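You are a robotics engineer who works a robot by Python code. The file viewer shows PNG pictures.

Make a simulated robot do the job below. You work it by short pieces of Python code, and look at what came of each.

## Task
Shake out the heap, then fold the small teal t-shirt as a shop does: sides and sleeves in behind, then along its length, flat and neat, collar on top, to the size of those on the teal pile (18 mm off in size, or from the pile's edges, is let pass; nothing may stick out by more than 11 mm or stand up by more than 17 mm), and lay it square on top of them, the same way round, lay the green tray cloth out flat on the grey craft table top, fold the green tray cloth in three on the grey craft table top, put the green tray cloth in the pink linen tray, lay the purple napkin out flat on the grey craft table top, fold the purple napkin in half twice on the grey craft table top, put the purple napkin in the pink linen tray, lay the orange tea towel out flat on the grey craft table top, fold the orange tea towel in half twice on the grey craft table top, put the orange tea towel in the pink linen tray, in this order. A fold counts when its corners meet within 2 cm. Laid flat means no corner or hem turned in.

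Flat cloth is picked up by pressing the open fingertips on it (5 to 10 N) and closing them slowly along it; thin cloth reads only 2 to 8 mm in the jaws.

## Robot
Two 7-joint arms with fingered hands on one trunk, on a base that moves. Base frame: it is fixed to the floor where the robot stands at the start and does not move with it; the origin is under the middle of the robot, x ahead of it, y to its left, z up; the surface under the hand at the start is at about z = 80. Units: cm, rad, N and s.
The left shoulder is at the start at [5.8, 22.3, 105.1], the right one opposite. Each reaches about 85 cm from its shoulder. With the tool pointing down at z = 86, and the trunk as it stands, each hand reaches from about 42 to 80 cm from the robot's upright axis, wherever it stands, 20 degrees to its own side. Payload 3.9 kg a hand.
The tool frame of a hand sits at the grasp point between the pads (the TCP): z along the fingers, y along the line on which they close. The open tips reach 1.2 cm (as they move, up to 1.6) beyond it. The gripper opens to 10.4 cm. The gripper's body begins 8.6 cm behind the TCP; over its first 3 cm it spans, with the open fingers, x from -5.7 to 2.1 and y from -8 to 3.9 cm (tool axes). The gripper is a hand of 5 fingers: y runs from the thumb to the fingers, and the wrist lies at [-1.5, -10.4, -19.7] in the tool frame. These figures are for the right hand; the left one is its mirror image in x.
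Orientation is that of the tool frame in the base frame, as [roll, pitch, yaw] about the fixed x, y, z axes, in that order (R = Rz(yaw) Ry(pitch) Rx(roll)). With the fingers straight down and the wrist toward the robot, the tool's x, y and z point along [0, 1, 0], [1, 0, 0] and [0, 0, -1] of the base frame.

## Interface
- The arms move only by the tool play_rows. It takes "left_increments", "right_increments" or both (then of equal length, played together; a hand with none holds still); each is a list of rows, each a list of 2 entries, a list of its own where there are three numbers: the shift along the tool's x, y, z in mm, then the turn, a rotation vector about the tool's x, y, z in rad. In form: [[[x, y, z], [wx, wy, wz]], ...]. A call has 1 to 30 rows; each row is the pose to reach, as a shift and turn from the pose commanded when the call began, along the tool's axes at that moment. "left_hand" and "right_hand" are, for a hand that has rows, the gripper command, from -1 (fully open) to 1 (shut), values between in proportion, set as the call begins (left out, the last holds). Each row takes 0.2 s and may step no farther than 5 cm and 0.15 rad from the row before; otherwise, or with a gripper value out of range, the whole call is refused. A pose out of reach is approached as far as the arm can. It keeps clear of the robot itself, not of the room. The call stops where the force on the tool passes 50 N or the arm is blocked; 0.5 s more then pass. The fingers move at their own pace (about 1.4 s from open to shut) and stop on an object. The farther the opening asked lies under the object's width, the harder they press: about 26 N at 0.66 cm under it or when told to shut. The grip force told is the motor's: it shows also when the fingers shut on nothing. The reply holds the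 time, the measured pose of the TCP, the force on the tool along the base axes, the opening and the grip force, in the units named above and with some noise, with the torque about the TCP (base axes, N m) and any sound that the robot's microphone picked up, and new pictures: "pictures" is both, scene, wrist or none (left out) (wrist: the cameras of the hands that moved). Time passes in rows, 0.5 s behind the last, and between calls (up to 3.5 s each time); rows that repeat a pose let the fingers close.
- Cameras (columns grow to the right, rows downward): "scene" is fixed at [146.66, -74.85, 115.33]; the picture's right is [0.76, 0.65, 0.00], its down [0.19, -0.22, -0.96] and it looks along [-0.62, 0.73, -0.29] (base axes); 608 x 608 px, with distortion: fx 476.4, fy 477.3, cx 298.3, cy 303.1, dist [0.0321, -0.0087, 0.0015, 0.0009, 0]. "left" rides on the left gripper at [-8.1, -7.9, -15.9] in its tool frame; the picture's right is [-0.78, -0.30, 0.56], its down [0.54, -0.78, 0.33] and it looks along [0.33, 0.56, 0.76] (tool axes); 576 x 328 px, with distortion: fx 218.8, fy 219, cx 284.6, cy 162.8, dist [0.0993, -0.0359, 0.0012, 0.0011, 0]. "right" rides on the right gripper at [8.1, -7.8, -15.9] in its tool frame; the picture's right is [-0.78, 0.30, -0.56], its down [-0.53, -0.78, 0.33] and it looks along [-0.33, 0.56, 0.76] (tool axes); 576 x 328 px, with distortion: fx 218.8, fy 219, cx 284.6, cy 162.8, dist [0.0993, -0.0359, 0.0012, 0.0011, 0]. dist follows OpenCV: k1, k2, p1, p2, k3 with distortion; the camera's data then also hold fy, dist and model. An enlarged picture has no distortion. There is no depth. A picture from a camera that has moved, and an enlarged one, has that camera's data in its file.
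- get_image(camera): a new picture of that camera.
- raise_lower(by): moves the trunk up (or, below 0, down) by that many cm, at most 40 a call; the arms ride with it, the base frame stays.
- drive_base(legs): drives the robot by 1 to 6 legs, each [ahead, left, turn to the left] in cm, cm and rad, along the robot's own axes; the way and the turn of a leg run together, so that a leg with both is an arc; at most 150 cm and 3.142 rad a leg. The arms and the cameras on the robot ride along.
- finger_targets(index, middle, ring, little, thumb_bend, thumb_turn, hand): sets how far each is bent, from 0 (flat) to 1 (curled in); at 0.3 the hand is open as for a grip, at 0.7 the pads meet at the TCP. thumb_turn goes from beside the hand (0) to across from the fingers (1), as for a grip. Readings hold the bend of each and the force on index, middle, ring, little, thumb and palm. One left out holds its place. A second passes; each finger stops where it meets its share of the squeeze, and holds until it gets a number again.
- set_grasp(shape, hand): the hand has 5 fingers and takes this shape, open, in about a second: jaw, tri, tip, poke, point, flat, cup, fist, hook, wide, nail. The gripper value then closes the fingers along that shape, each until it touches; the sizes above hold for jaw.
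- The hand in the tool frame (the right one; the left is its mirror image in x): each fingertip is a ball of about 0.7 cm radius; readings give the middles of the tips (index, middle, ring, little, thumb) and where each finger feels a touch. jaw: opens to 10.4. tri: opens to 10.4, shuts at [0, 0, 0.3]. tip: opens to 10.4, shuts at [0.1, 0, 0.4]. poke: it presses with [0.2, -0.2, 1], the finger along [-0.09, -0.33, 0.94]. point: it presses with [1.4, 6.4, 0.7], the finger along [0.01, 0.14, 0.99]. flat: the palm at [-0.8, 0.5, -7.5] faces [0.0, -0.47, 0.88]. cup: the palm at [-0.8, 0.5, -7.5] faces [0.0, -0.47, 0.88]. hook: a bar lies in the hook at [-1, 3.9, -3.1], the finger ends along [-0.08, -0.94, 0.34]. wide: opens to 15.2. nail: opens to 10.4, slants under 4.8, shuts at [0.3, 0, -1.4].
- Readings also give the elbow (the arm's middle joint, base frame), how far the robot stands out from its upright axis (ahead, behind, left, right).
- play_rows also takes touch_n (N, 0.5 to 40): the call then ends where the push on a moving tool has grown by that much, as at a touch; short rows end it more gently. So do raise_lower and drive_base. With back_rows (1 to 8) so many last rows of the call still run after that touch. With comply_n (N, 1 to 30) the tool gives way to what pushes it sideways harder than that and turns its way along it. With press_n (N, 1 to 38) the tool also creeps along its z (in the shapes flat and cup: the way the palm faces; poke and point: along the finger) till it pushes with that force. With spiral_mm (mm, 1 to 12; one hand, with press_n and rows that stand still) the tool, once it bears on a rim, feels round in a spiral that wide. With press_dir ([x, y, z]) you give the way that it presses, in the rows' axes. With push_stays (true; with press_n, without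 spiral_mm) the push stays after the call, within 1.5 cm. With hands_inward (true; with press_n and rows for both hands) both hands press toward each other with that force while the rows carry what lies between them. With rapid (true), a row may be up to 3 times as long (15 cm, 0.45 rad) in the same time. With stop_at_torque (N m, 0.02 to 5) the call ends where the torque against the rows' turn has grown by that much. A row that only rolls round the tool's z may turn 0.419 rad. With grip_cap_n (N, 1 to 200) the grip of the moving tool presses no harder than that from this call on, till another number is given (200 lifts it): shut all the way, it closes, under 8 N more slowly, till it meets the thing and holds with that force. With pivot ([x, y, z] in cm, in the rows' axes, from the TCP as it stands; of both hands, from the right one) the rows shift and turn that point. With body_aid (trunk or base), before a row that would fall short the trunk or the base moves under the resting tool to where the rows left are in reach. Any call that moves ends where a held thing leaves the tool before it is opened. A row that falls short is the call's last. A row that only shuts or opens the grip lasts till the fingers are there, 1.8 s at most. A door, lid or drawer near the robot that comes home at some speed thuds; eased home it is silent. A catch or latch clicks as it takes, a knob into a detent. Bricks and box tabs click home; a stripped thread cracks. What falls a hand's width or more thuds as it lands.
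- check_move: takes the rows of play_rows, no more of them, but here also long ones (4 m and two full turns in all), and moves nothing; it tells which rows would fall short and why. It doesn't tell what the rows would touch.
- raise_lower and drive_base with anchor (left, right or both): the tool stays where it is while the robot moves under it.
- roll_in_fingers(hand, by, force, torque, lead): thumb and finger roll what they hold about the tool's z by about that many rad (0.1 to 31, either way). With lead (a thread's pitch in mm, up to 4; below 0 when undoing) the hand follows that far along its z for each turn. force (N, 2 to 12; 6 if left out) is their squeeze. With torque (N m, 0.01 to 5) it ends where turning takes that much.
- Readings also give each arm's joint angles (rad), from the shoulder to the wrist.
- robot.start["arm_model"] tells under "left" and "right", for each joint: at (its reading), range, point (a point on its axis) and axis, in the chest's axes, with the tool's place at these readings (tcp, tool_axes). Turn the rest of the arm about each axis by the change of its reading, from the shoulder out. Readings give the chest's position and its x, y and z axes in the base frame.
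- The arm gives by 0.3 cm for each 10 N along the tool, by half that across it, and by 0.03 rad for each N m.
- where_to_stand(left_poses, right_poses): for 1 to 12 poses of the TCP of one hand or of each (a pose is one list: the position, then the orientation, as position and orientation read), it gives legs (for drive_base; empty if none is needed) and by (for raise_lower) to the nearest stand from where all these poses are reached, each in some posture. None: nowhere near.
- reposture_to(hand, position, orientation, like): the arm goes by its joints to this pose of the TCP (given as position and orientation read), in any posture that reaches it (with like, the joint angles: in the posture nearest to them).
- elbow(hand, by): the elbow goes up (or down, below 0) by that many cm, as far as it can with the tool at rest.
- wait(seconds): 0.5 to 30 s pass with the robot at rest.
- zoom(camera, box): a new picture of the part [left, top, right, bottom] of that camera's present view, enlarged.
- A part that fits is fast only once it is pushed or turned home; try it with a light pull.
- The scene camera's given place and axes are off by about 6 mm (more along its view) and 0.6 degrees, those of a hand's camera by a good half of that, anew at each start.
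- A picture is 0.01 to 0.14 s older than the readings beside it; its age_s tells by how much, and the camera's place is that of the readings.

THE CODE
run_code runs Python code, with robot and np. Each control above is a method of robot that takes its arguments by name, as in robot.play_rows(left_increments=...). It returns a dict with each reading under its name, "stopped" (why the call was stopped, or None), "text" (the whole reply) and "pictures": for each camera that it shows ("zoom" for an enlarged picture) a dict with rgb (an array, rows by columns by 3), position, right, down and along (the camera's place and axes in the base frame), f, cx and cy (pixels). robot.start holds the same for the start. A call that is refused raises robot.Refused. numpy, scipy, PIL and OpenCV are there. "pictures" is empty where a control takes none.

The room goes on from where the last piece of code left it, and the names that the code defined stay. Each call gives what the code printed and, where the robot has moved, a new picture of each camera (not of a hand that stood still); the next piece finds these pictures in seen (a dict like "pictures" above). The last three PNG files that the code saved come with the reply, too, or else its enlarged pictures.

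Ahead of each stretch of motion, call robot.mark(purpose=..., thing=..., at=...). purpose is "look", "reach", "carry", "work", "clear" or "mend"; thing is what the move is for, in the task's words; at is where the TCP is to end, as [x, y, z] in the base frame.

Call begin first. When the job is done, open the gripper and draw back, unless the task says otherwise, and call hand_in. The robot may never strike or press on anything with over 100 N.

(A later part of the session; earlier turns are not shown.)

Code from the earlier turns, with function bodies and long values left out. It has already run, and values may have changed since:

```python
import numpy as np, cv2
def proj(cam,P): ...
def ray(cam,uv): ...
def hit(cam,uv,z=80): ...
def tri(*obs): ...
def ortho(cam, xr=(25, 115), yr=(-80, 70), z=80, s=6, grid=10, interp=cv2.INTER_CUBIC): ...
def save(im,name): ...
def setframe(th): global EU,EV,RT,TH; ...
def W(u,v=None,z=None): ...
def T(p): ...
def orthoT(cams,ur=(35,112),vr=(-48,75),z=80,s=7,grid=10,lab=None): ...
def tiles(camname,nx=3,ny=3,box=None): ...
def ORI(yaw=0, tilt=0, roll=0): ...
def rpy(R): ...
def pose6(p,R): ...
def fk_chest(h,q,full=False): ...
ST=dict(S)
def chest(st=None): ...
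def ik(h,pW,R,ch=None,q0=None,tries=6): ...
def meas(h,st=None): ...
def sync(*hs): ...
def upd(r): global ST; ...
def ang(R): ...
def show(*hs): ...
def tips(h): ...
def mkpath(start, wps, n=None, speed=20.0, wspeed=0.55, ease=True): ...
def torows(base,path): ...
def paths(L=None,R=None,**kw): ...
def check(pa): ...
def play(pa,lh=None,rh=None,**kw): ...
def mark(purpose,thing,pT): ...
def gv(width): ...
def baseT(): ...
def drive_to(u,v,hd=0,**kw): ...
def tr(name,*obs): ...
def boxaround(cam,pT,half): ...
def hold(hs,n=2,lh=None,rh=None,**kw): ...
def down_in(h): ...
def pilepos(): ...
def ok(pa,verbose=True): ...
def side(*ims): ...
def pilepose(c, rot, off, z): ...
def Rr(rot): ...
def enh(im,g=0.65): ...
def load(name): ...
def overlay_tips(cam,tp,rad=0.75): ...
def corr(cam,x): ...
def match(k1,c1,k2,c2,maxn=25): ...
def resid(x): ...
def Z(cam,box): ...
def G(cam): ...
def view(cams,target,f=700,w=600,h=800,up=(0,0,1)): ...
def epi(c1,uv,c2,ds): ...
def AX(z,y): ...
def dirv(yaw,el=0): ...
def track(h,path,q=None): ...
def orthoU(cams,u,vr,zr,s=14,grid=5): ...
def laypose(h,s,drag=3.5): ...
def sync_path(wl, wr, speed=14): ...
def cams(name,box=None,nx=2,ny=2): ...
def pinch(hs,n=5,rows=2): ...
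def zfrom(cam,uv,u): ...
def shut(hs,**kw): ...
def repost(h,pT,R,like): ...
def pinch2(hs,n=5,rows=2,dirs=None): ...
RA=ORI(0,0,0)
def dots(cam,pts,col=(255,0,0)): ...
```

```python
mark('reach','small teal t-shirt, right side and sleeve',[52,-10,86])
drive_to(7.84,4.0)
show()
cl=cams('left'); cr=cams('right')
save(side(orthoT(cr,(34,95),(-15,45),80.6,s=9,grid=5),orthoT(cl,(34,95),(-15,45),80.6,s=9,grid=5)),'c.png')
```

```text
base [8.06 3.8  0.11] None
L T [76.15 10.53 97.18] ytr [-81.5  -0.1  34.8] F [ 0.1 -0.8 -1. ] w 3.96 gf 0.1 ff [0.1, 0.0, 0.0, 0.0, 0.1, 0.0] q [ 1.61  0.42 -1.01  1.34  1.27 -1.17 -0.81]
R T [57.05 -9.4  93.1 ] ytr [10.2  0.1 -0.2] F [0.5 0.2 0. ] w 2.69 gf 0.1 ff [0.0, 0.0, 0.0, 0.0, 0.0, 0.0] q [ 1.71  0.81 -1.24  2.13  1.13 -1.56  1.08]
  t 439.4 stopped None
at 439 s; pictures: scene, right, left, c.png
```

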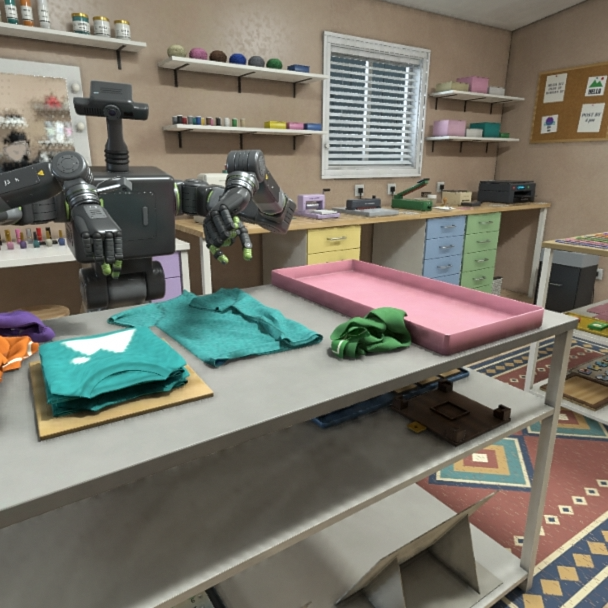

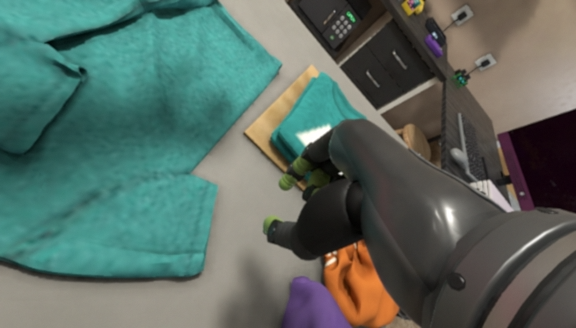

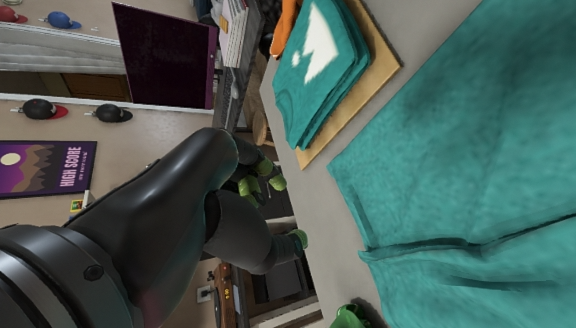

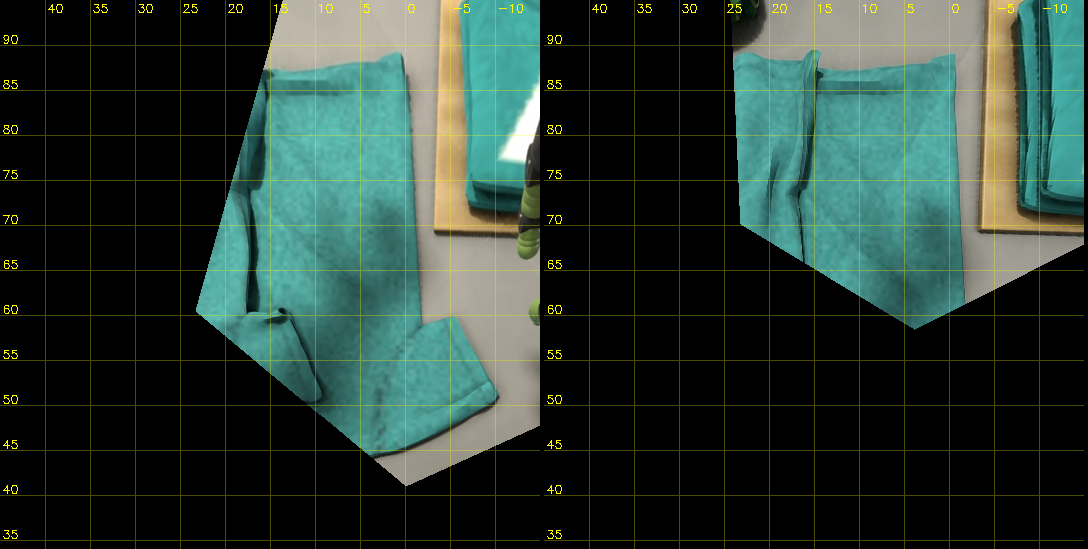

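```python
RL2=ORI(-84,0,35); RR2=ORI(90,0,0)
gL=np.array([84.3,0.5,81.5]); gR=np.array([51.9,-8.8,81.55])
pa=sync_path([([81,3,90],RL2),(gL+[0,0,2.5],RL2)],[([53,-9,88.5],ORI(60,0,0)),(gR+[0,0,2.5],RR2)],speed=12)
for h in pa: print(h,[(e,np.round(el).tolist()) for e,q,el in track(h,pa[h][::3])])
if ok(pa): play(pa,lh=gv(3.0),rh=gv(3.6))
show()
tl=tips('left'); tr_=tips('right'); print(tl[[0,4]],tr_[[0,4]])
cl=cams('left'); cr=cams('right')
save(np.vstack([dots(cl[0],[tl[0]-[0,0,2.5+.5],tl[4]-[0,0,2.5+.5]]),dots(cr[0],[tr_[0]-[0,0,3],tr_[4]-[0,0,3]])]),'b.png')
save(side(orthoT(cr,(34,95),(-15,45),80.6,s=9,grid=5),orthoT(cl,(34,95),(-15,45),80.6,s=9,grid=5)),'c.png')
```

```text
left [(np.float64(0.0), [45.0, 37.0, 101.0]), (np.float64(0.0), [46.0, 35.0, 101.0]), (np.float64(0.0), [46.0, 32.0, 100.0]), (np.float64(0.0), [46.0, 28.0, 99.0]), (np.float64(0.0), [46.0, 25.0, 99.0])]
right [(np.float64(0.0), [38.0, -41.0, 104.0]), (np.float64(0.0), [36.0, -43.0, 103.0]), (np.float64(0.0), [35.0, -44.0, 101.0]), (np.float64(0.0), [34.0, -44.0, 100.0]), (np.float64(0.0), [35.0, -43.0, 98.0])]
OK
L T [84.12  0.3  84.03] ytr [-83.9   0.   34.8] F [0.4 0.1 0.4] w 2.89 gf 0.1 ff [0.0, 0.0, 0.0, 0.0, 0.0, 0.0] q [ 1.55 -0.02 -1.08  0.61  1.32 -0.85 -1.21]
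R T [51.97 -8.88 83.97] ytr [89.8  0.  -0.1] F [0.1 0.2 0.5] w 3.61 gf 0.1 ff [0.0, 0.0, 0.0, 0.0, 0.0, 0.1] q [ 1.42  0.91 -1.18  1.93  1.79 -1.22 -0.62]
  t 443.3 stopped None
[[84.57 -1.88 83.69]
 [84.04  2.6  83.85]] [[ 51.97  -6.39  83.69]
 [ 51.94 -11.43  83.7 ]]
at 443 s; pictures: scene, right, left, b.png, c.png
```

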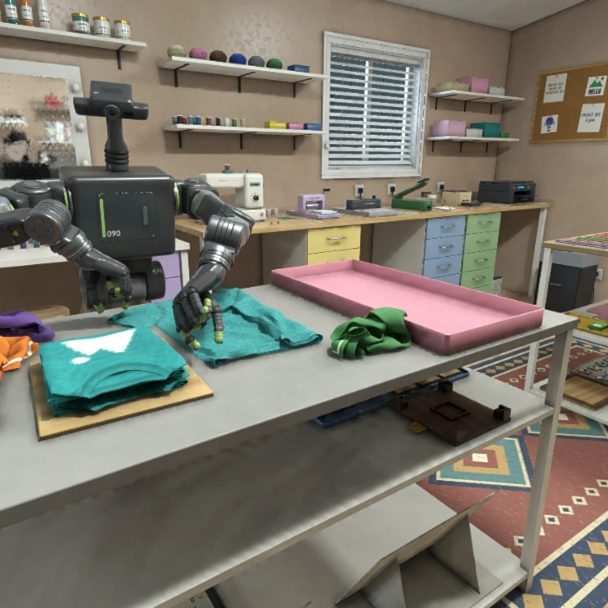

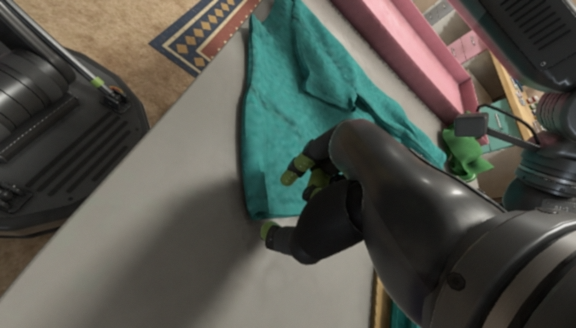

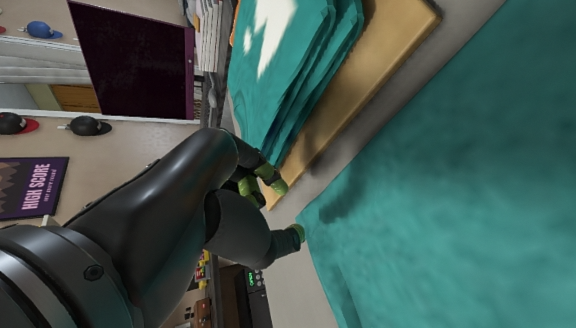

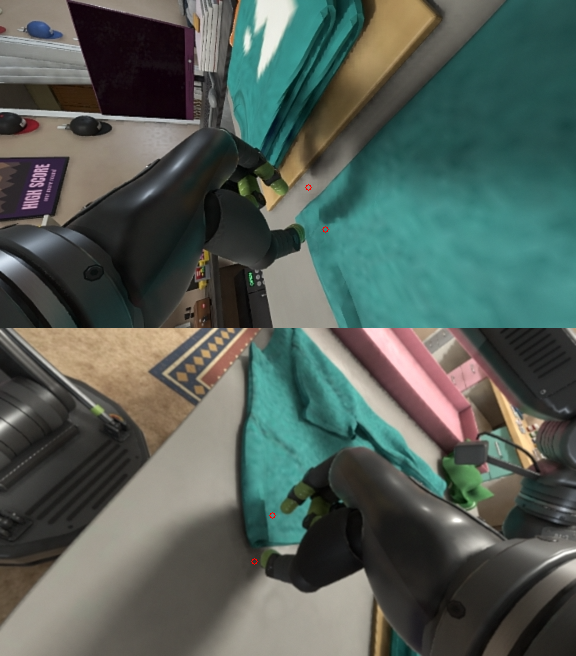

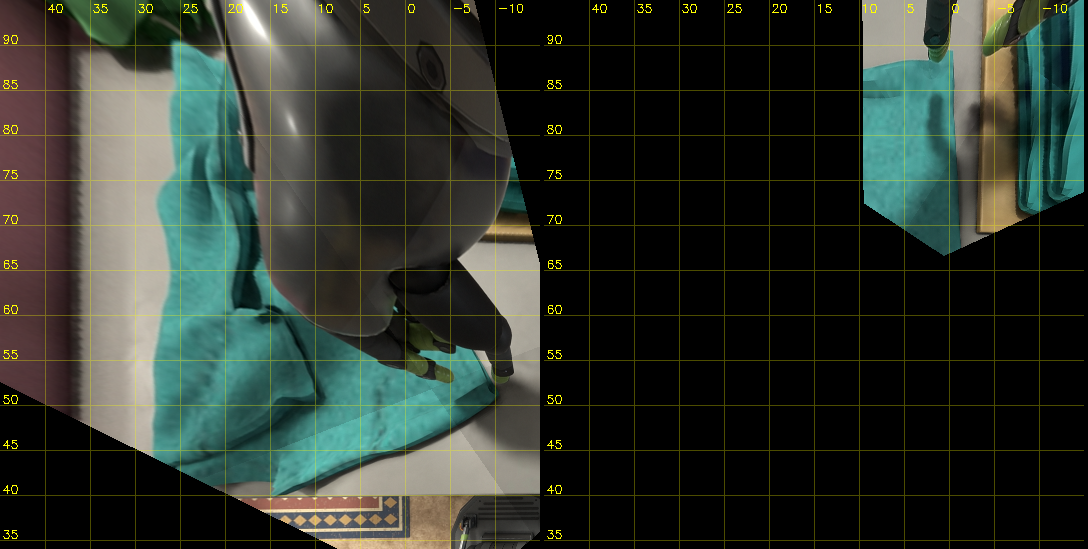

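```python
play(paths(L=[([84.4,0.55,81.35],RL2)],R=[([51.8,-8.7,81.8],RR2)],speed=7))
show()
shut(['left'],grip_cap_n=18)
def pinch3(hs,n=4,cap=18,dirs=None,rows=2):
    kw={}
    if dirs is not None: kw['press_dir']=dirs
    for i in range(4):
        r=hold(hs,rows,press_n=n,**kw)
        if all(ST[h+'_wrist_force'][2]>n*0.45 for h in hs): break
    show(*hs)
    r=hold(hs,1,lh=1 if 'left' in hs else None,rh=1 if 'right' in hs else None,press_n=n,grip_cap_n=cap,**kw)
    for i in range(3):
        if all(ST[h+'_gripper_force']>min(10,cap*0.6) for h in hs): break
        r=hold(hs,1)
    show(*hs); return r
pinch3(['right'],n=4)
mark('work','small teal t-shirt, fold right side in',[53.5,20.5,83])
pa=sync_path([([84.4,1.5,84],RL2)],[([52,-5,87.5],RR2)],speed=9)
if ok(pa): play(pa)
show()
save(Z('scene',[100,260,330,380])['rgb'],'a.png')
save(Z('scene',[185,310,255,380])['rgb'],'b.png')
```

```text
L T [84.35  0.38 81.52] ytr [-83.9   0.   34.8] F [-0.6  0.2 -0.2] w 2.89 gf 0.0 ff [0.1, 0.1, 0.0, 0.1, 0.0, 0.0] q [ 1.53 -0.03 -1.15  0.56  1.4  -0.79 -1.26]
R T [51.88 -8.8  81.76] ytr [89.8  0.  -0.1] F [-0.8  0.3  0.3] w 3.61 gf 0.1 ff [0.1, 0.1, 0.1, 0.1, 0.0, 0.1] q [ 1.38  0.91 -1.2   1.94  1.76 -1.18 -0.64]
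  t 444.4 stopped None
L T [84.35  0.37 81.54] ytr [-83.9   0.   34.8] F [ 0.1 -0.8 -0.2] w 0.01 gf 18.0 ff [0.0, 0.0, 0.1, 0.0, 0.0, 0.0] q [ 1.53 -0.03 -1.15  0.56  1.39 -0.79 -1.26]
  t 446.2 stopped None
R T [51.84 -8.72 81.31] ytr [89.7  0.2 -0. ] F [-1.   0.5  3. ] w 3.61 gf 0.1 ff [0.1, 0.1, 0.1, 0.0, 0.0, 0.0] q [ 1.36  0.91 -1.2   1.93  1.75 -1.18 -0.64]
  t 448.1 stopped None
R T [51.85 -8.7  81.36] ytr [89.8  0.2  0. ] F [-0.6  0.5  3.9] w 0.0 gf 18.2 ff [0.0, 0.0, 0.0, 0.0, 0.1, 0.1] q [ 1.37  0.91 -1.2   1.93  1.75 -1.18 -0.64]
  t 450.7 stopped None
OK
L T [84.28  1.31 84.02] ytr [-83.9   0.   34.8] F [0.9 1.2 0.1] w 0.01 gf 18.2 ff [0.0, 0.1, 0.0, 0.0, 0.0, 0.2] q [ 1.56  0.   -1.14  0.62  1.38 -0.84 -1.22]
R T [51.95 -5.08 87.23] ytr [90.2 -0.5 -0.1] F [-0.4  0.4  0. ] w 0.0 gf 18.3 ff [0.0, 0.0, 0.0, 0.0, 0.0, 0.0] q [ 1.49  0.8  -1.16  1.93  1.77 -1.28 -0.49]
  t 452.3 stopped None
at 453 s; pictures: scene, right, left, a.png, b.png
```

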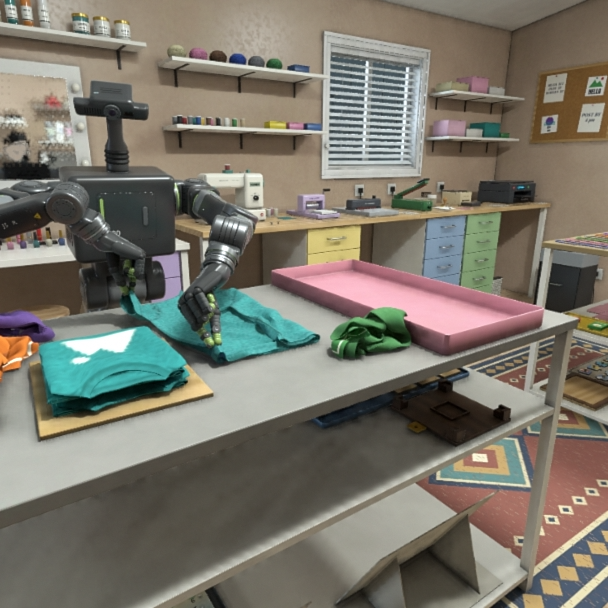

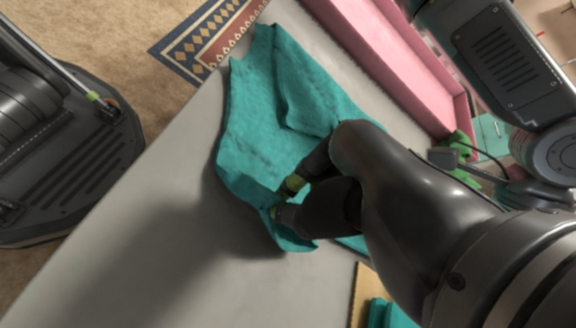

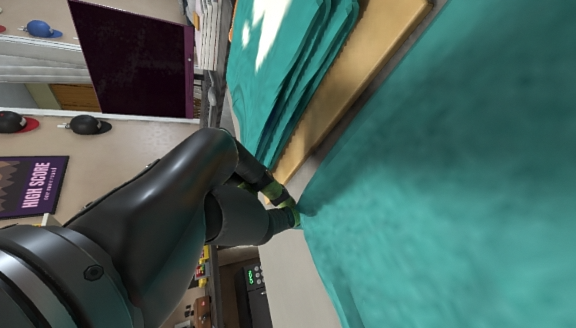

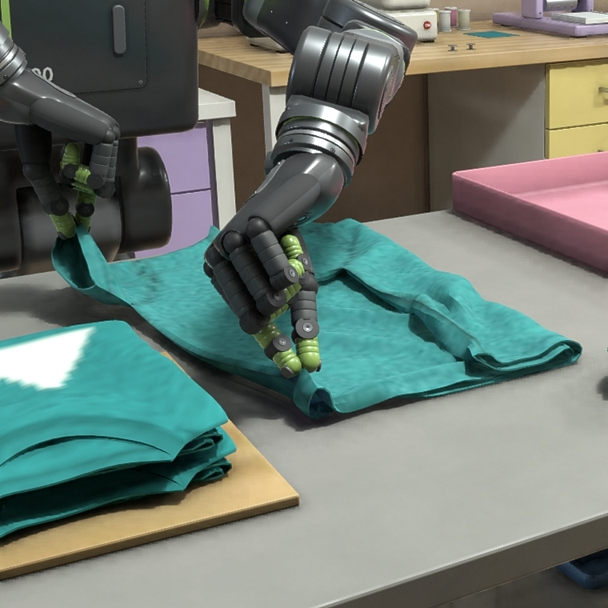

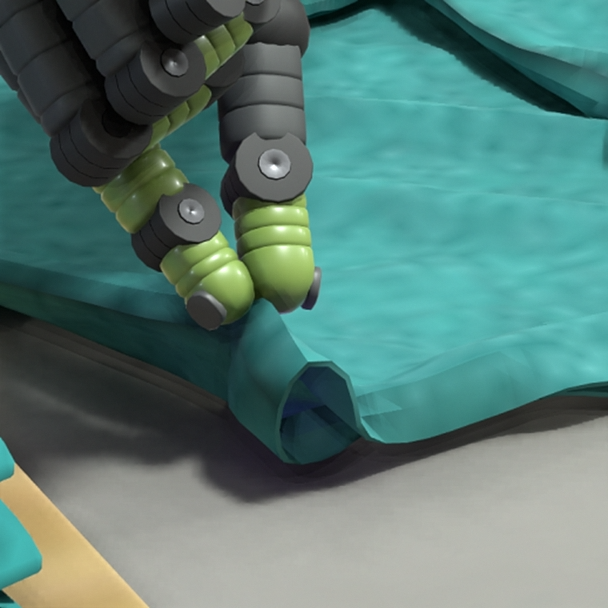

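```python
pa=sync_path([([84.4,3,85.5],RL2),([84.4,6,85],RL2),([84.4,8,83.6],RL2)],[([52.3,3,91.5],RR2),([52.8,11,89],RR2),([53.2,16,85.5],RR2)],speed=9)
for h in pa: print(h,[(e,np.round(el).tolist()) for e,q,el in track(h,pa[h][::3])])
if ok(pa): play(pa)
show()
cl=cams('left'); cr=cams('right'); cs=tiles('scene',3,1,[95,270,345,380])
save(Z('scene',[140,260,330,380])['rgb'],'a.png')
save(side(orthoT(cr,(34,95),(-8,35),81,s=9,grid=5),orthoT(cl,(34,95),(-8,35),81,s=9,grid=5),orthoT(cs,(34,95),(-8,35),81,s=9,grid=5)),'c.png')
```

```text
left [(np.float64(0.0), [46.0, 25.0, 100.0]), (np.float64(0.0), [46.0, 26.0, 100.0]), (np.float64(0.0), [46.0, 27.0, 100.0]), (np.float64(0.0), [46.0, 28.0, 99.0]), (np.float64(0.0), [46.0, 30.0, 99.0])]
right [(np.float64(0.0), [39.0, -40.0, 100.0]), (np.float64(0.0), [41.0, -37.0, 101.0]), (np.float64(0.0), [44.0, -33.0, 102.0]), (np.float64(0.0), [45.0, -28.0, 101.0]), (np.float64(0.0), [46.0, -25.0, 100.0])]
OK
  off right [-0.32 -0.15 -0.37] 0.011
L T [84.36  7.87 83.69] ytr [-83.9   0.2  34.8] F [ 0.4  0.  -0.4] w 0.01 gf 17.9 ff [0.0, 0.0, 0.1, 0.1, 0.1, 0.0] q [ 1.52  0.17 -1.1   0.78  1.4  -0.88 -1.25]
R T [52.88 15.85 85.13] ytr [90.3 -0.4 -0.3] F [ 0.1 -0.2 -0.6] w 0.0 gf 18.4 ff [0.0, 0.1, 0.0, 0.0, 0.1, 0.1] q [ 1.57  0.22 -1.34  1.62  1.53 -1.14 -0.22]
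  t 458.1 stopped None
at 458 s; pictures: scene, right, left, a.png, c.png
```

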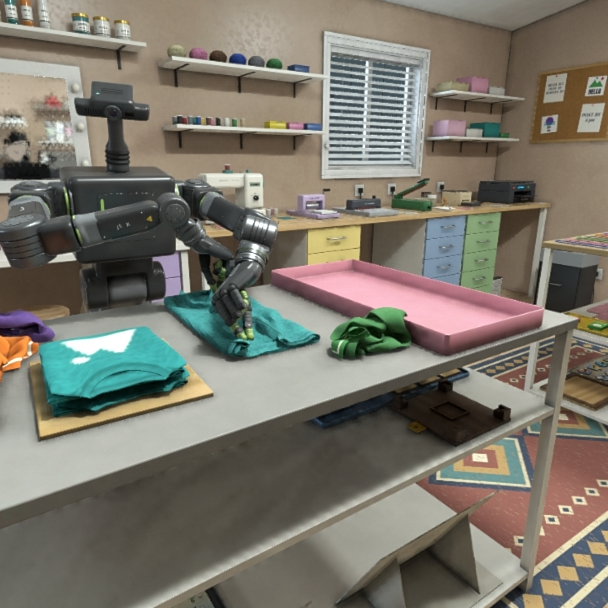

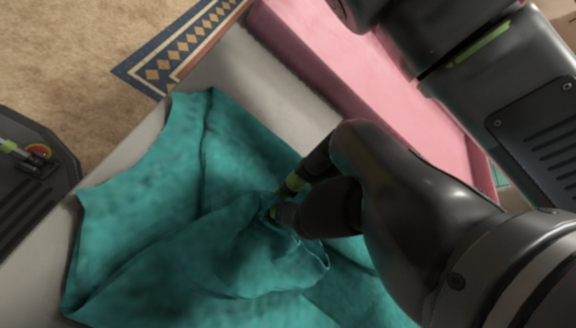

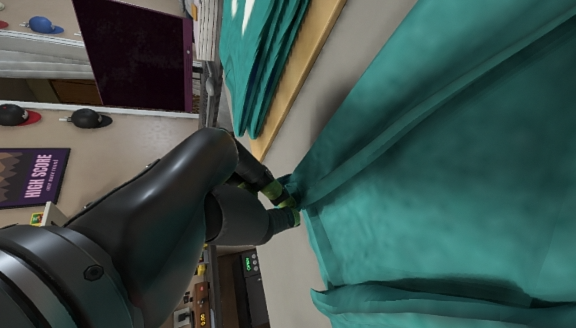

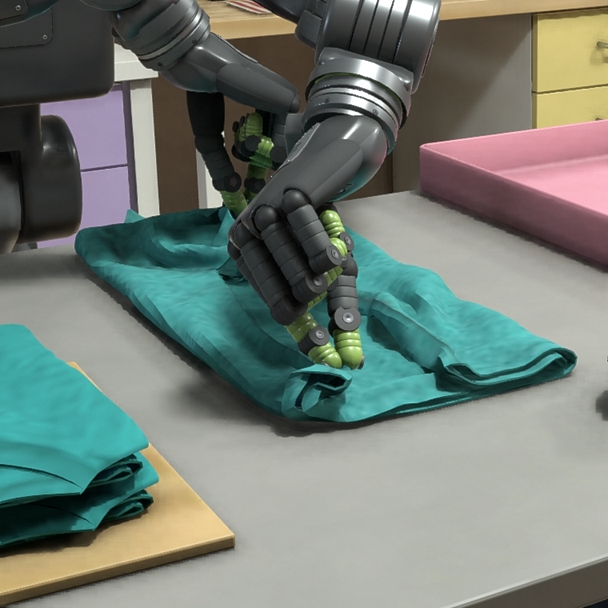

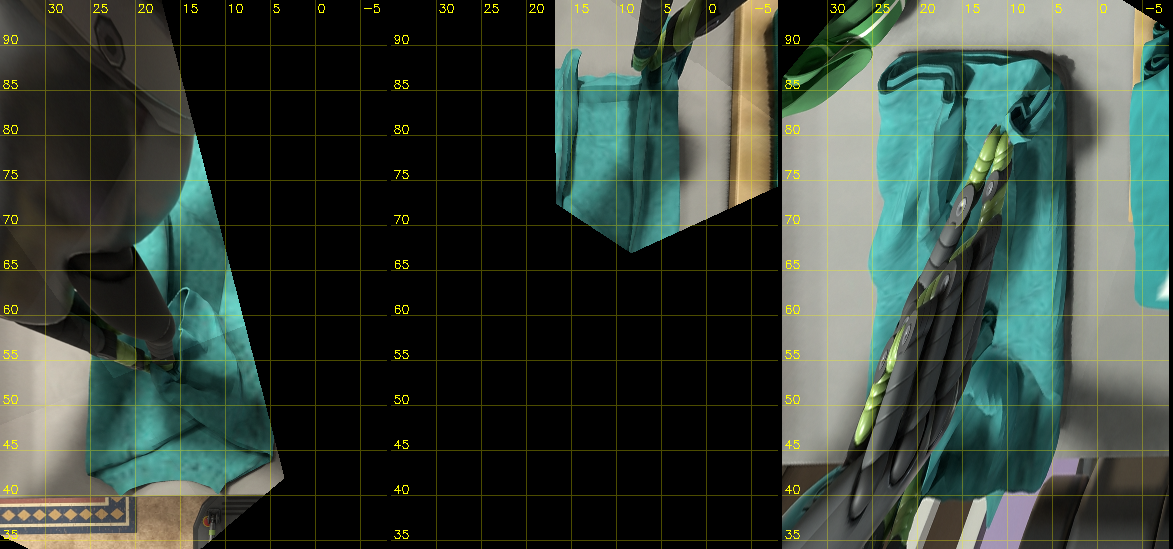

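```python
pa=sync_path([([84.4,11.4,83.1],RL2)],[([53.2,20.3,84.2],RR2)],speed=5)
if ok(pa): play(pa)
show()
cl=cams('left'); cr=cams('right'); cs=tiles('scene',3,1,[95,270,345,380])
save(Z('scene',[140,260,330,380])['rgb'],'a.png')
save(Z('scene',[215,310,285,380])['rgb'],'b.png')
save(side(orthoT(cr,(34,95),(-8,35),81,s=9,grid=5),orthoT(cl,(34,95),(-8,35),81,s=9,grid=5),orthoT(cs,(34,95),(-8,35),81,s=9,grid=5)),'c.png')
```

```text
OK
L T [84.31 11.25 83.07] ytr [-83.9   0.2  34.8] F [0.4 0.2 0. ] w 0.01 gf 18.1 ff [0.0, 0.0, 0.0, 0.0, 0.0, 0.0] q [ 1.5   0.25 -1.11  0.82  1.44 -0.88 -1.29]
R T [53.27 20.48 84.16] ytr [89.9 -0.1  0.3] F [1.4 0.1 0.7] w 0.0 gf 18.1 ff [0.1, 0.0, 0.0, 0.0, 0.1, 0.1] q [ 1.56  0.08 -1.35  1.48  1.5  -1.12 -0.22]
  t 459.9 stopped None
at 460 s; pictures: scene, right, left, a.png, b.png, c.png
```

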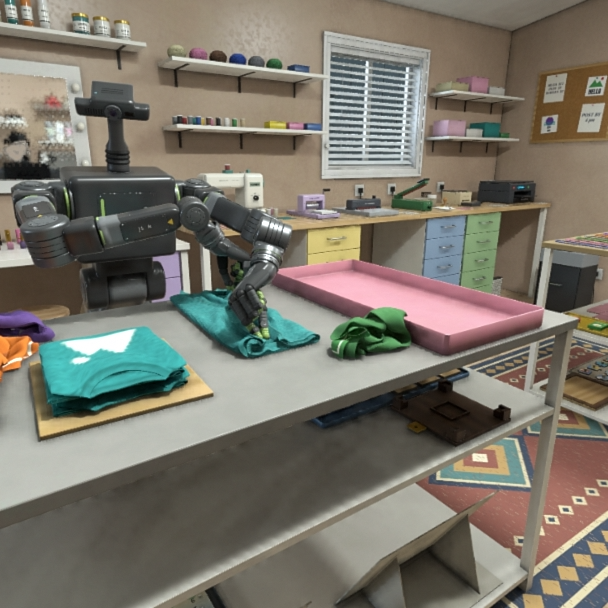

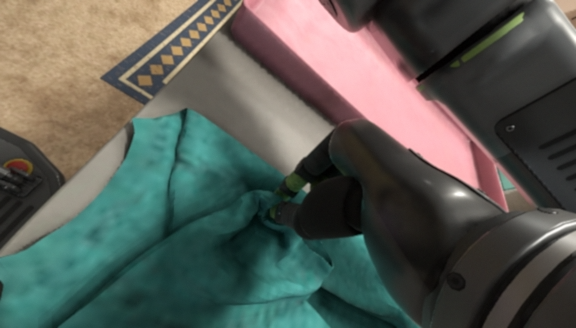

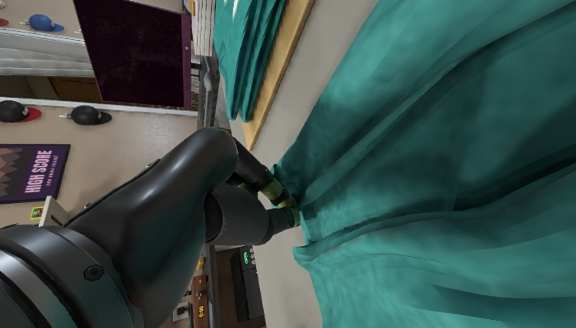

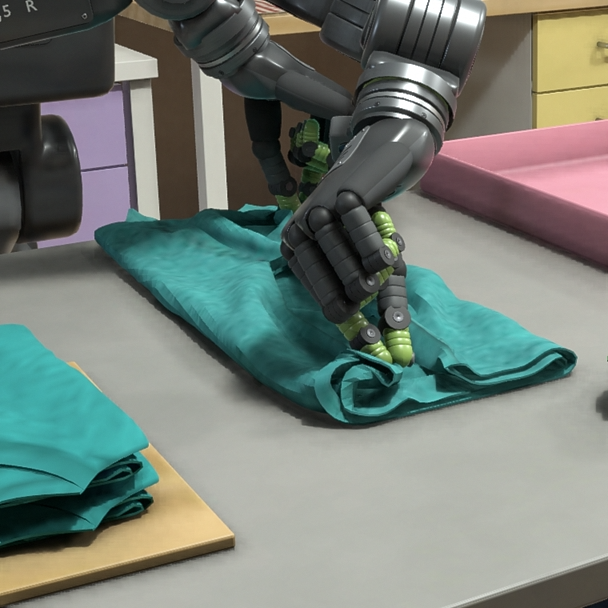

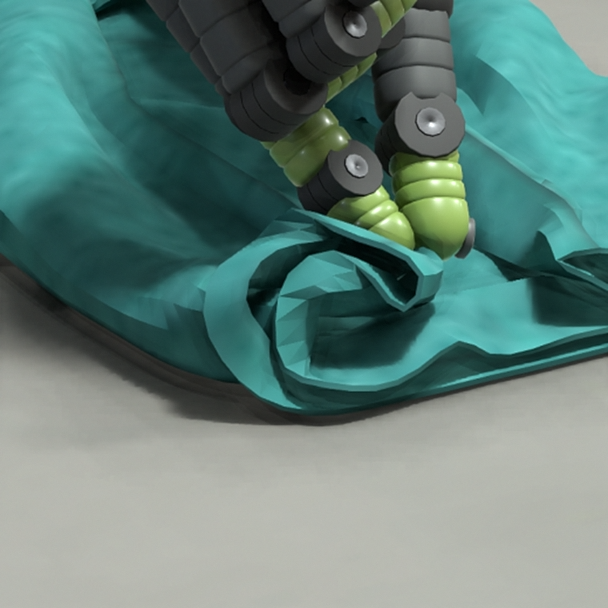

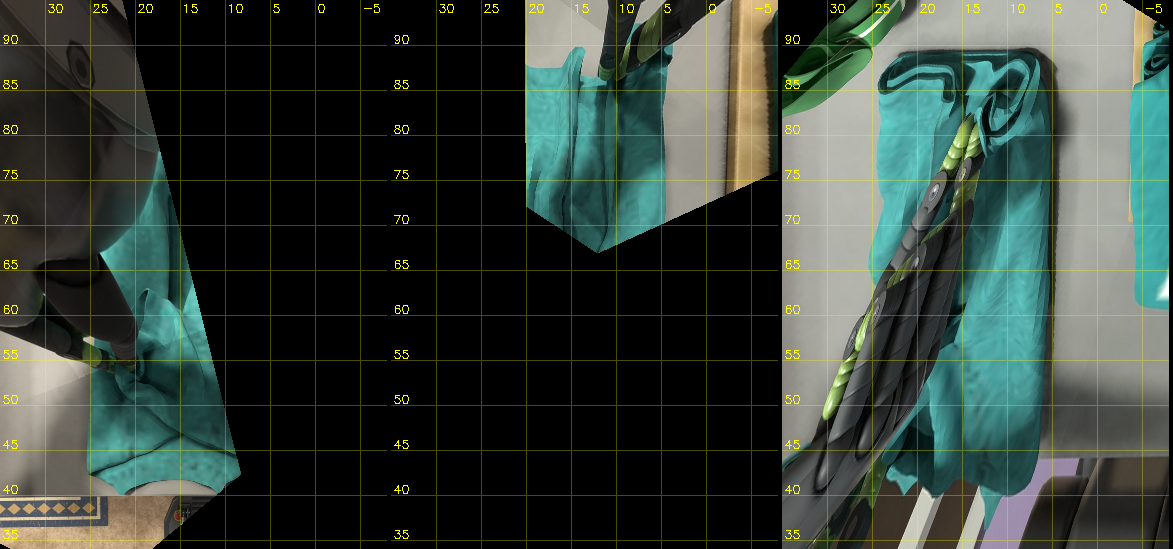

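```python
pa=sync_path([([84.4,12.7,82.7],RL2)],[([53.2,21.2,83.3],RR2)],speed=4)
if ok(pa): play(pa)
mark('clear','small teal t-shirt',[52,12,95])
hold(['left','right'],1,lh=gv(2.4),rh=gv(2.6))
pa=sync_path([([84,13.5,86],RL2),([80,19,95],RL2)],[([53.2,21.2,87],RR2),([52,13,96],ORI(80,0,0))],speed=10)
if ok(pa): r=play(pa)
show()
cl=cams('left'); cr=cams('right'); cs=tiles('scene',3,1,[95,270,345,380])
save(Z('scene',[160,260,330,380])['rgb'],'a.png')
save(side(orthoT(cr,(34,95),(-8,35),81,s=9,grid=5),orthoT(cl,(34,95),(-8,35),81,s=9,grid=5),orthoT(cs,(34,95),(-8,35),81,s=9,grid=5)),'c.png')
```

```text
OK
OK
L T [79.72 18.71 94.97] ytr [-83.9   0.2  34.8] F [ 0.1 -0.5  0.6] w 2.55 gf 0.1 ff [0.0, 0.0, 0.1, 0.0, 0.0, 0.1] q [ 1.62  0.52 -1.06  1.15  1.5  -1.1  -1.14]
R T [52.   13.04 95.98] ytr [80.   0.1  0.1] F [-1.   0.1 -0.4] w 2.59 gf 0.2 ff [0.0, 0.1, 0.1, 0.0, 0.0, 0.0] q [ 1.74  0.29 -1.22  1.72  1.59 -1.27  0.05]
  t 464.4 stopped None
at 464 s; pictures: scene, right, left, a.png, c.png
```

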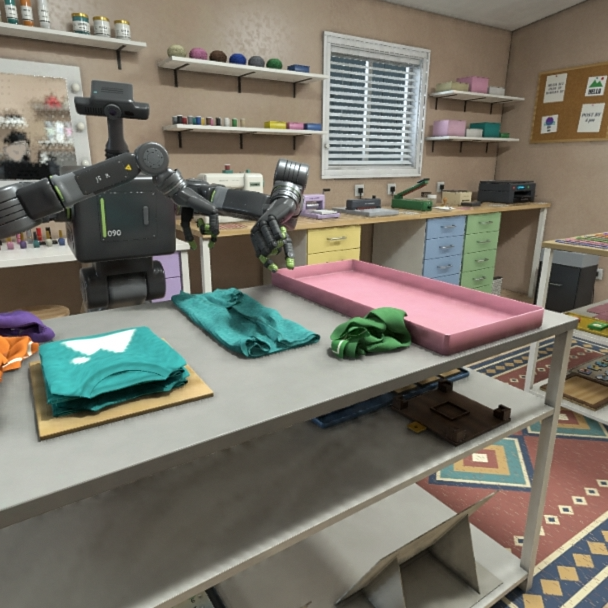

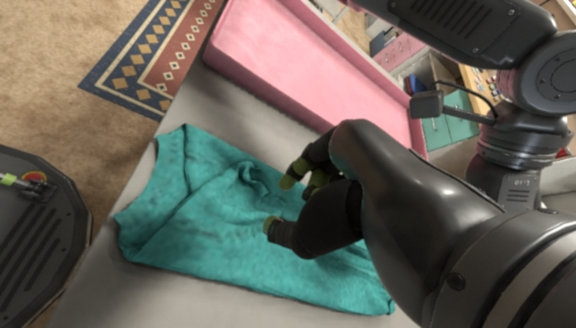

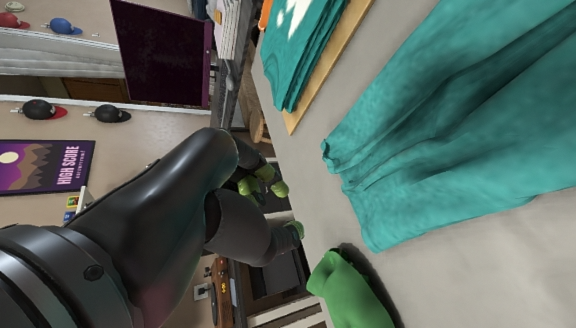

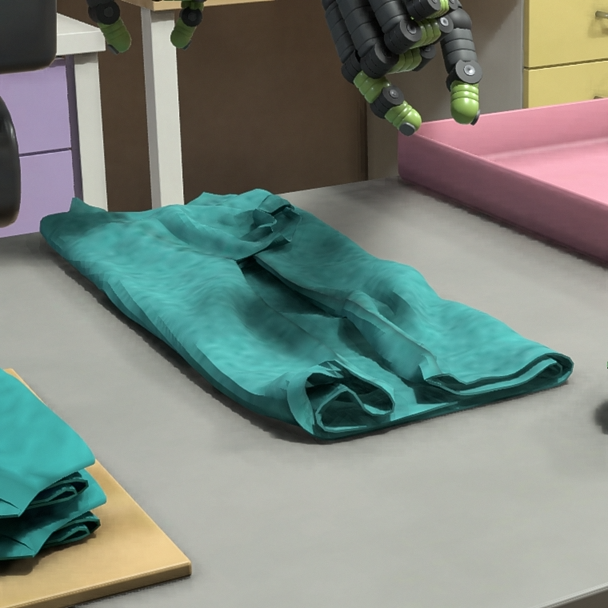

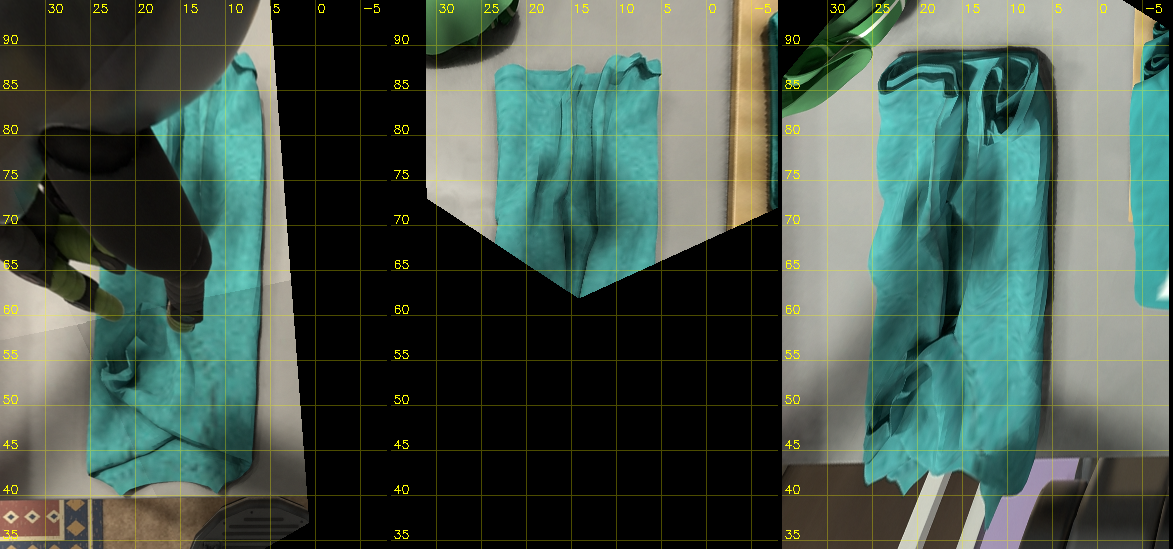

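```python
zs=Z('scene',[225,315,285,375]); save(zs['rgb'],'a.png')
zs2=Z('scene',[190,270,270,350]); save(zs2['rgb'],'b.png')
zr=Z('right',[100,110,330,300]); zl=Z('left',[300,60,480,260])
save(np.vstack([zr['rgb'],zl['rgb']]),'c.png')
```

```text
at 464 s; pictures: a.png, b.png, c.png
```

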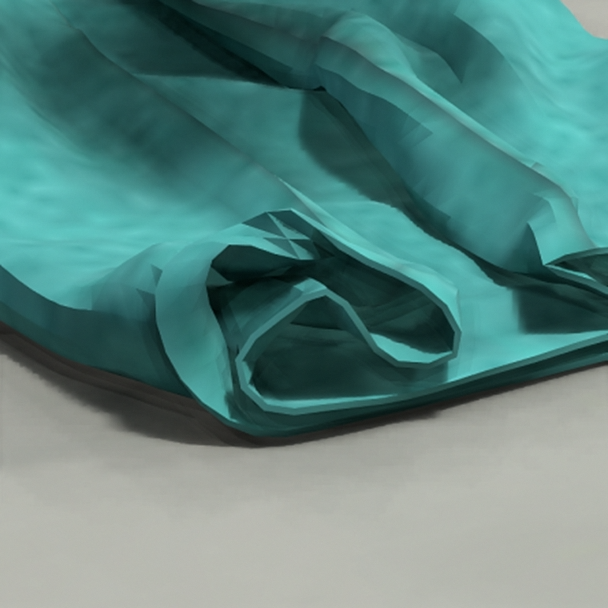

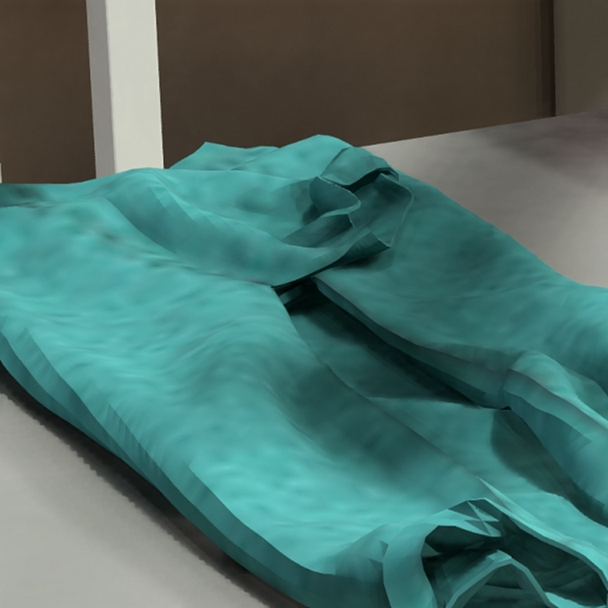

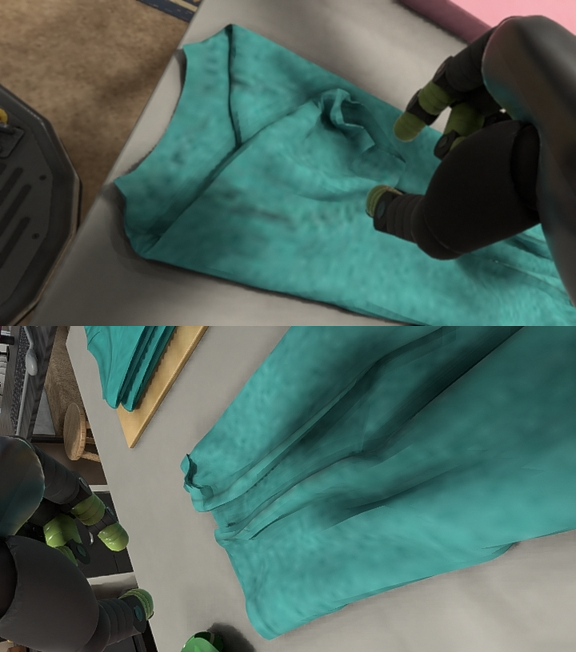

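```python
tr('cuff peak',(zs2,(320,135)),(zr,(328,93)))
tr('cuff corner',(zs2,(385,170)),(zr,(345,92)))
tr('cuff b',(zs2,(412,197)),(zr,(368,112)))
tr('cuff c',(zs2,(390,246)),(zr,(405,165)))
tr('fin',(zs2,(315,180)),(zr,(330,120)))
tr('hem top',(zs,(290,212)),(zl,(186,150)))
tr('hem tip',(zs,(458,345)),(zl,(203,182)))
tr('hem flange',(zs,(158,300)),(zl,(188,127)))
tr('left flap corner',(zs,(545,262)),(zl,(217,208)))
save(Z('scene',[215,278,255,318])['rgb'],'a.png')
save(Z('right',[215,140,305,220])['rgb'],'b.png')
```

```text
cuff peak [51.12 21.18 83.87] [0.16 0.16]
cuff corner [52.93 22.63 82.78] [0.07 0.07]
cuff b [55.76 22.07 82.48] [0.11 0.11]
cuff c [60.68 18.7  82.46] [0.24 0.24]
fin [52.49 19.96 82.57] [0.2 0.2]
hem top [85.27  9.17 83.65] [0.24 0.24]
hem tip [87.59 11.37 81.25] [0.3 0.3]
hem flange [85.13  6.53 82.39] [0.18 0.18]
left flap corner [86.36 14.37 81.91] [0.02 0.02]
at 464 s; pictures: a.png, b.png
```

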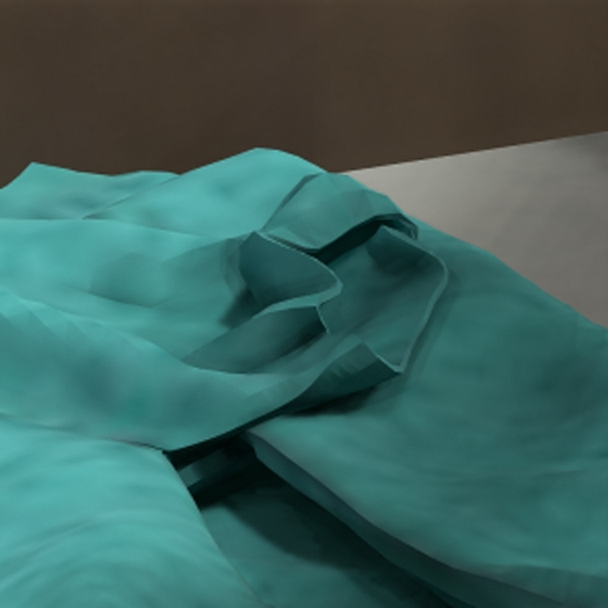

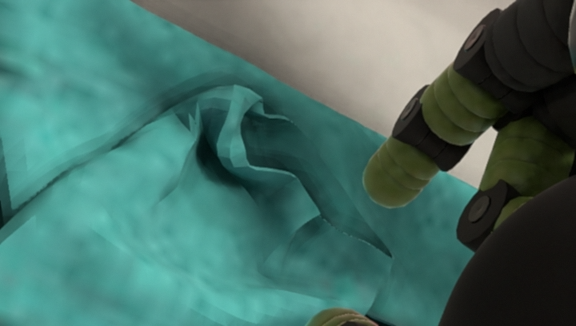

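```python
mark('work','small teal t-shirt, smooth the hem and cuff',[88.7,8.6,82.3])
RS=ORI(-86,0,41); RC=ORI(78,0,0)
pa=sync_path([([78.5,10,88],RS),([80.3,8.7,83.2],RS)],[([51.3,13.5,88],RC),([51.9,15.3,83.9],RC)],speed=12)
ok(pa); r=play(pa,lh=gv(1.2)); show()
pa=sync_path([([84,8.6,82.5],RS),([88.8,8.6,82.2],RS),([88.3,9.5,87],RS)],[([53.3,19.5,83.6],RC),([54.5,23.6,83.4],RC),([53.5,22,88.5],RC)],speed=5)
if ok(pa): play(pa)
show()
save(Z('scene',[225,310,295,380])['rgb'],'a.png')
save(Z('scene',[205,268,265,328])['rgb'],'b.png')
```

```text
OK
L T [80.07  8.72 83.26] ytr [-86.    0.2  41.3] F [-0.4 -0.2  0.5] w 1.15 gf 0.0 ff [0.0, 0.1, 0.1, 0.0, 0.0, 0.0] q [ 1.43  0.38 -1.17  1.2   1.25 -0.78 -1.04]
R T [51.76 15.38 83.85] ytr [78.  -0.1  0.4] F [-0.9  0.1 -0.4] w 2.59 gf 0.0 ff [0.0, 0.0, 0.0, 0.1, 0.1, 0.0] q [ 1.56  0.26 -1.38  1.75  1.35 -1.09  0.12]
  t 466.8 stopped None
OK
  STOPPED: stopped in row 9 (left hand): the arm was blocked (arm near the other arm); the commanded pose is now the measured one
L T [85.89  8.35 82.45] ytr [-86.    0.2  41.3] F [ 1.  -1.2 -0.3] w 1.14 gf 0.0 ff [0.1, 0.0, 0.0, 0.0, 0.0, 0.1] q [ 1.48  0.17 -1.09  0.74  1.42 -0.78 -1.4 ]
R T [53.74 21.45 83.49] ytr [77.8  0.   0.4] F [ 1.  -0.4  0. ] w 2.59 gf 0.1 ff [0.0, 0.0, 0.1, 0.0, 0.0, 0.0] q [ 1.56  0.07 -1.39  1.52  1.34 -1.09  0.07]
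  t 468.9 stopped stopped in row 9 (left hand): the arm was blocked (arm near the other arm); the commanded pose is now the measured one
at 469 s; pictures: scene, right, left, a.png, b.png
```

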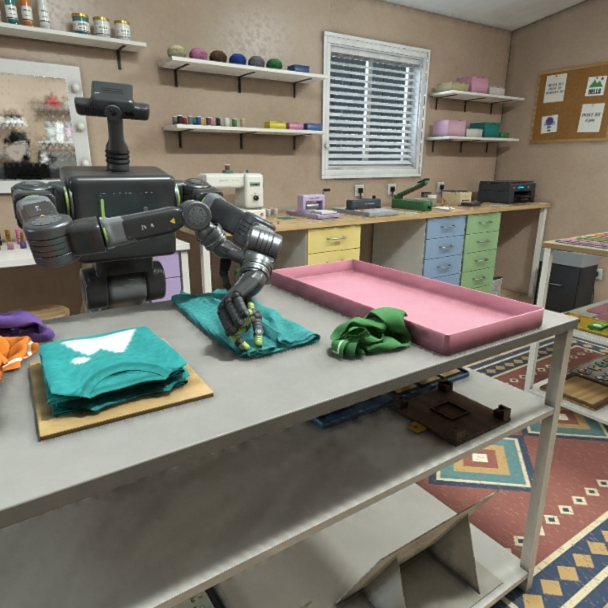

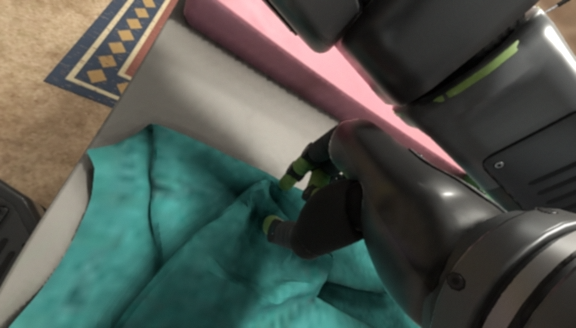

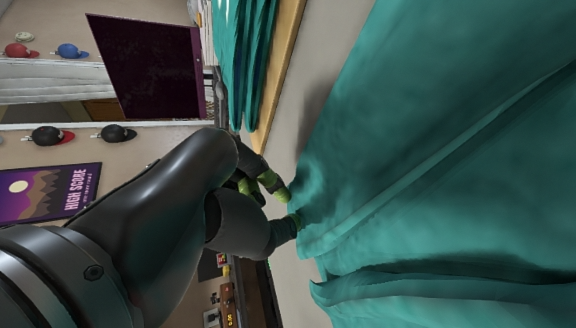

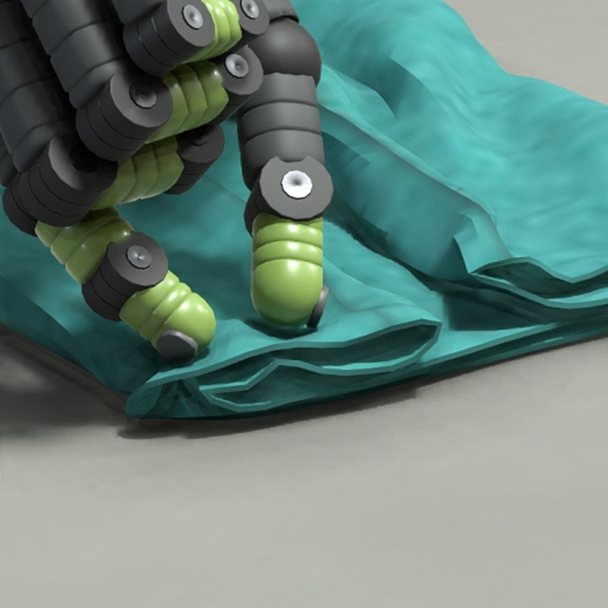

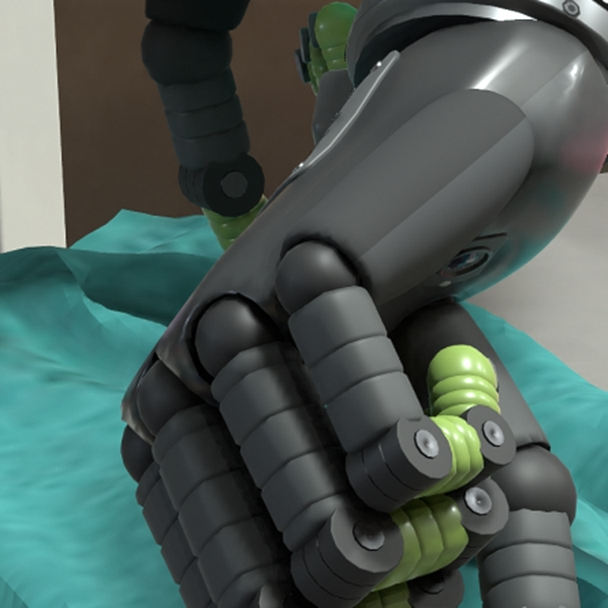

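```python
pa=paths(L=[([85.7,8.8,85.5],RS),([82,17,91],ORI(-65,0,25)),([78,30,93],ORI(-35,0,0))],speed=14)
if ok(pa): play(pa,lh=gv(4.5))
pa=paths(R=[([54.6,23.8,83.4],RC),([54,23.5,86.5],RC),([50,17,91],ORI(88,0,0))],speed=8)
if ok(pa): play(pa)
show()
cl=cams('left'); cr=cams('right'); cs=tiles('scene',3,1,[95,270,345,380])
save(Z('scene',[160,260,330,380])['rgb'],'a.png')
save(Z('scene',[205,268,265,328])['rgb'],'b.png')
save(side(orthoT(cr,(34,95),(-8,35),81,s=9,grid=5),orthoT(cl,(34,95),(-8,35),81,s=9,grid=5),orthoT(cs,(34,95),(-8,35),81,s=9,grid=5)),'c.png')
```

```text
OK
OK
L T [78.18 30.01 92.85] ytr [-34.9  -0.1  -0.2] F [-0.2  0.2  0.6] w 4.35 gf 0.1 ff [0.0, 0.0, 0.0, 0.1, 0.1, 0.0] q [ 1.66  0.58 -1.03  0.95  1.42 -1.31 -0.33]
R T [50.15 16.99 90.94] ytr [88.3 -0.4  0.2] F [0.6 0.8 0.5] w 2.59 gf 0.1 ff [0.1, 0.0, 0.1, 0.0, 0.1, 0.0] q [ 1.65  0.18 -1.26  1.68  1.54 -1.24 -0.06]
  t 474.9 stopped None
at 475 s; pictures: scene, right, left, a.png, b.png, c.png
```

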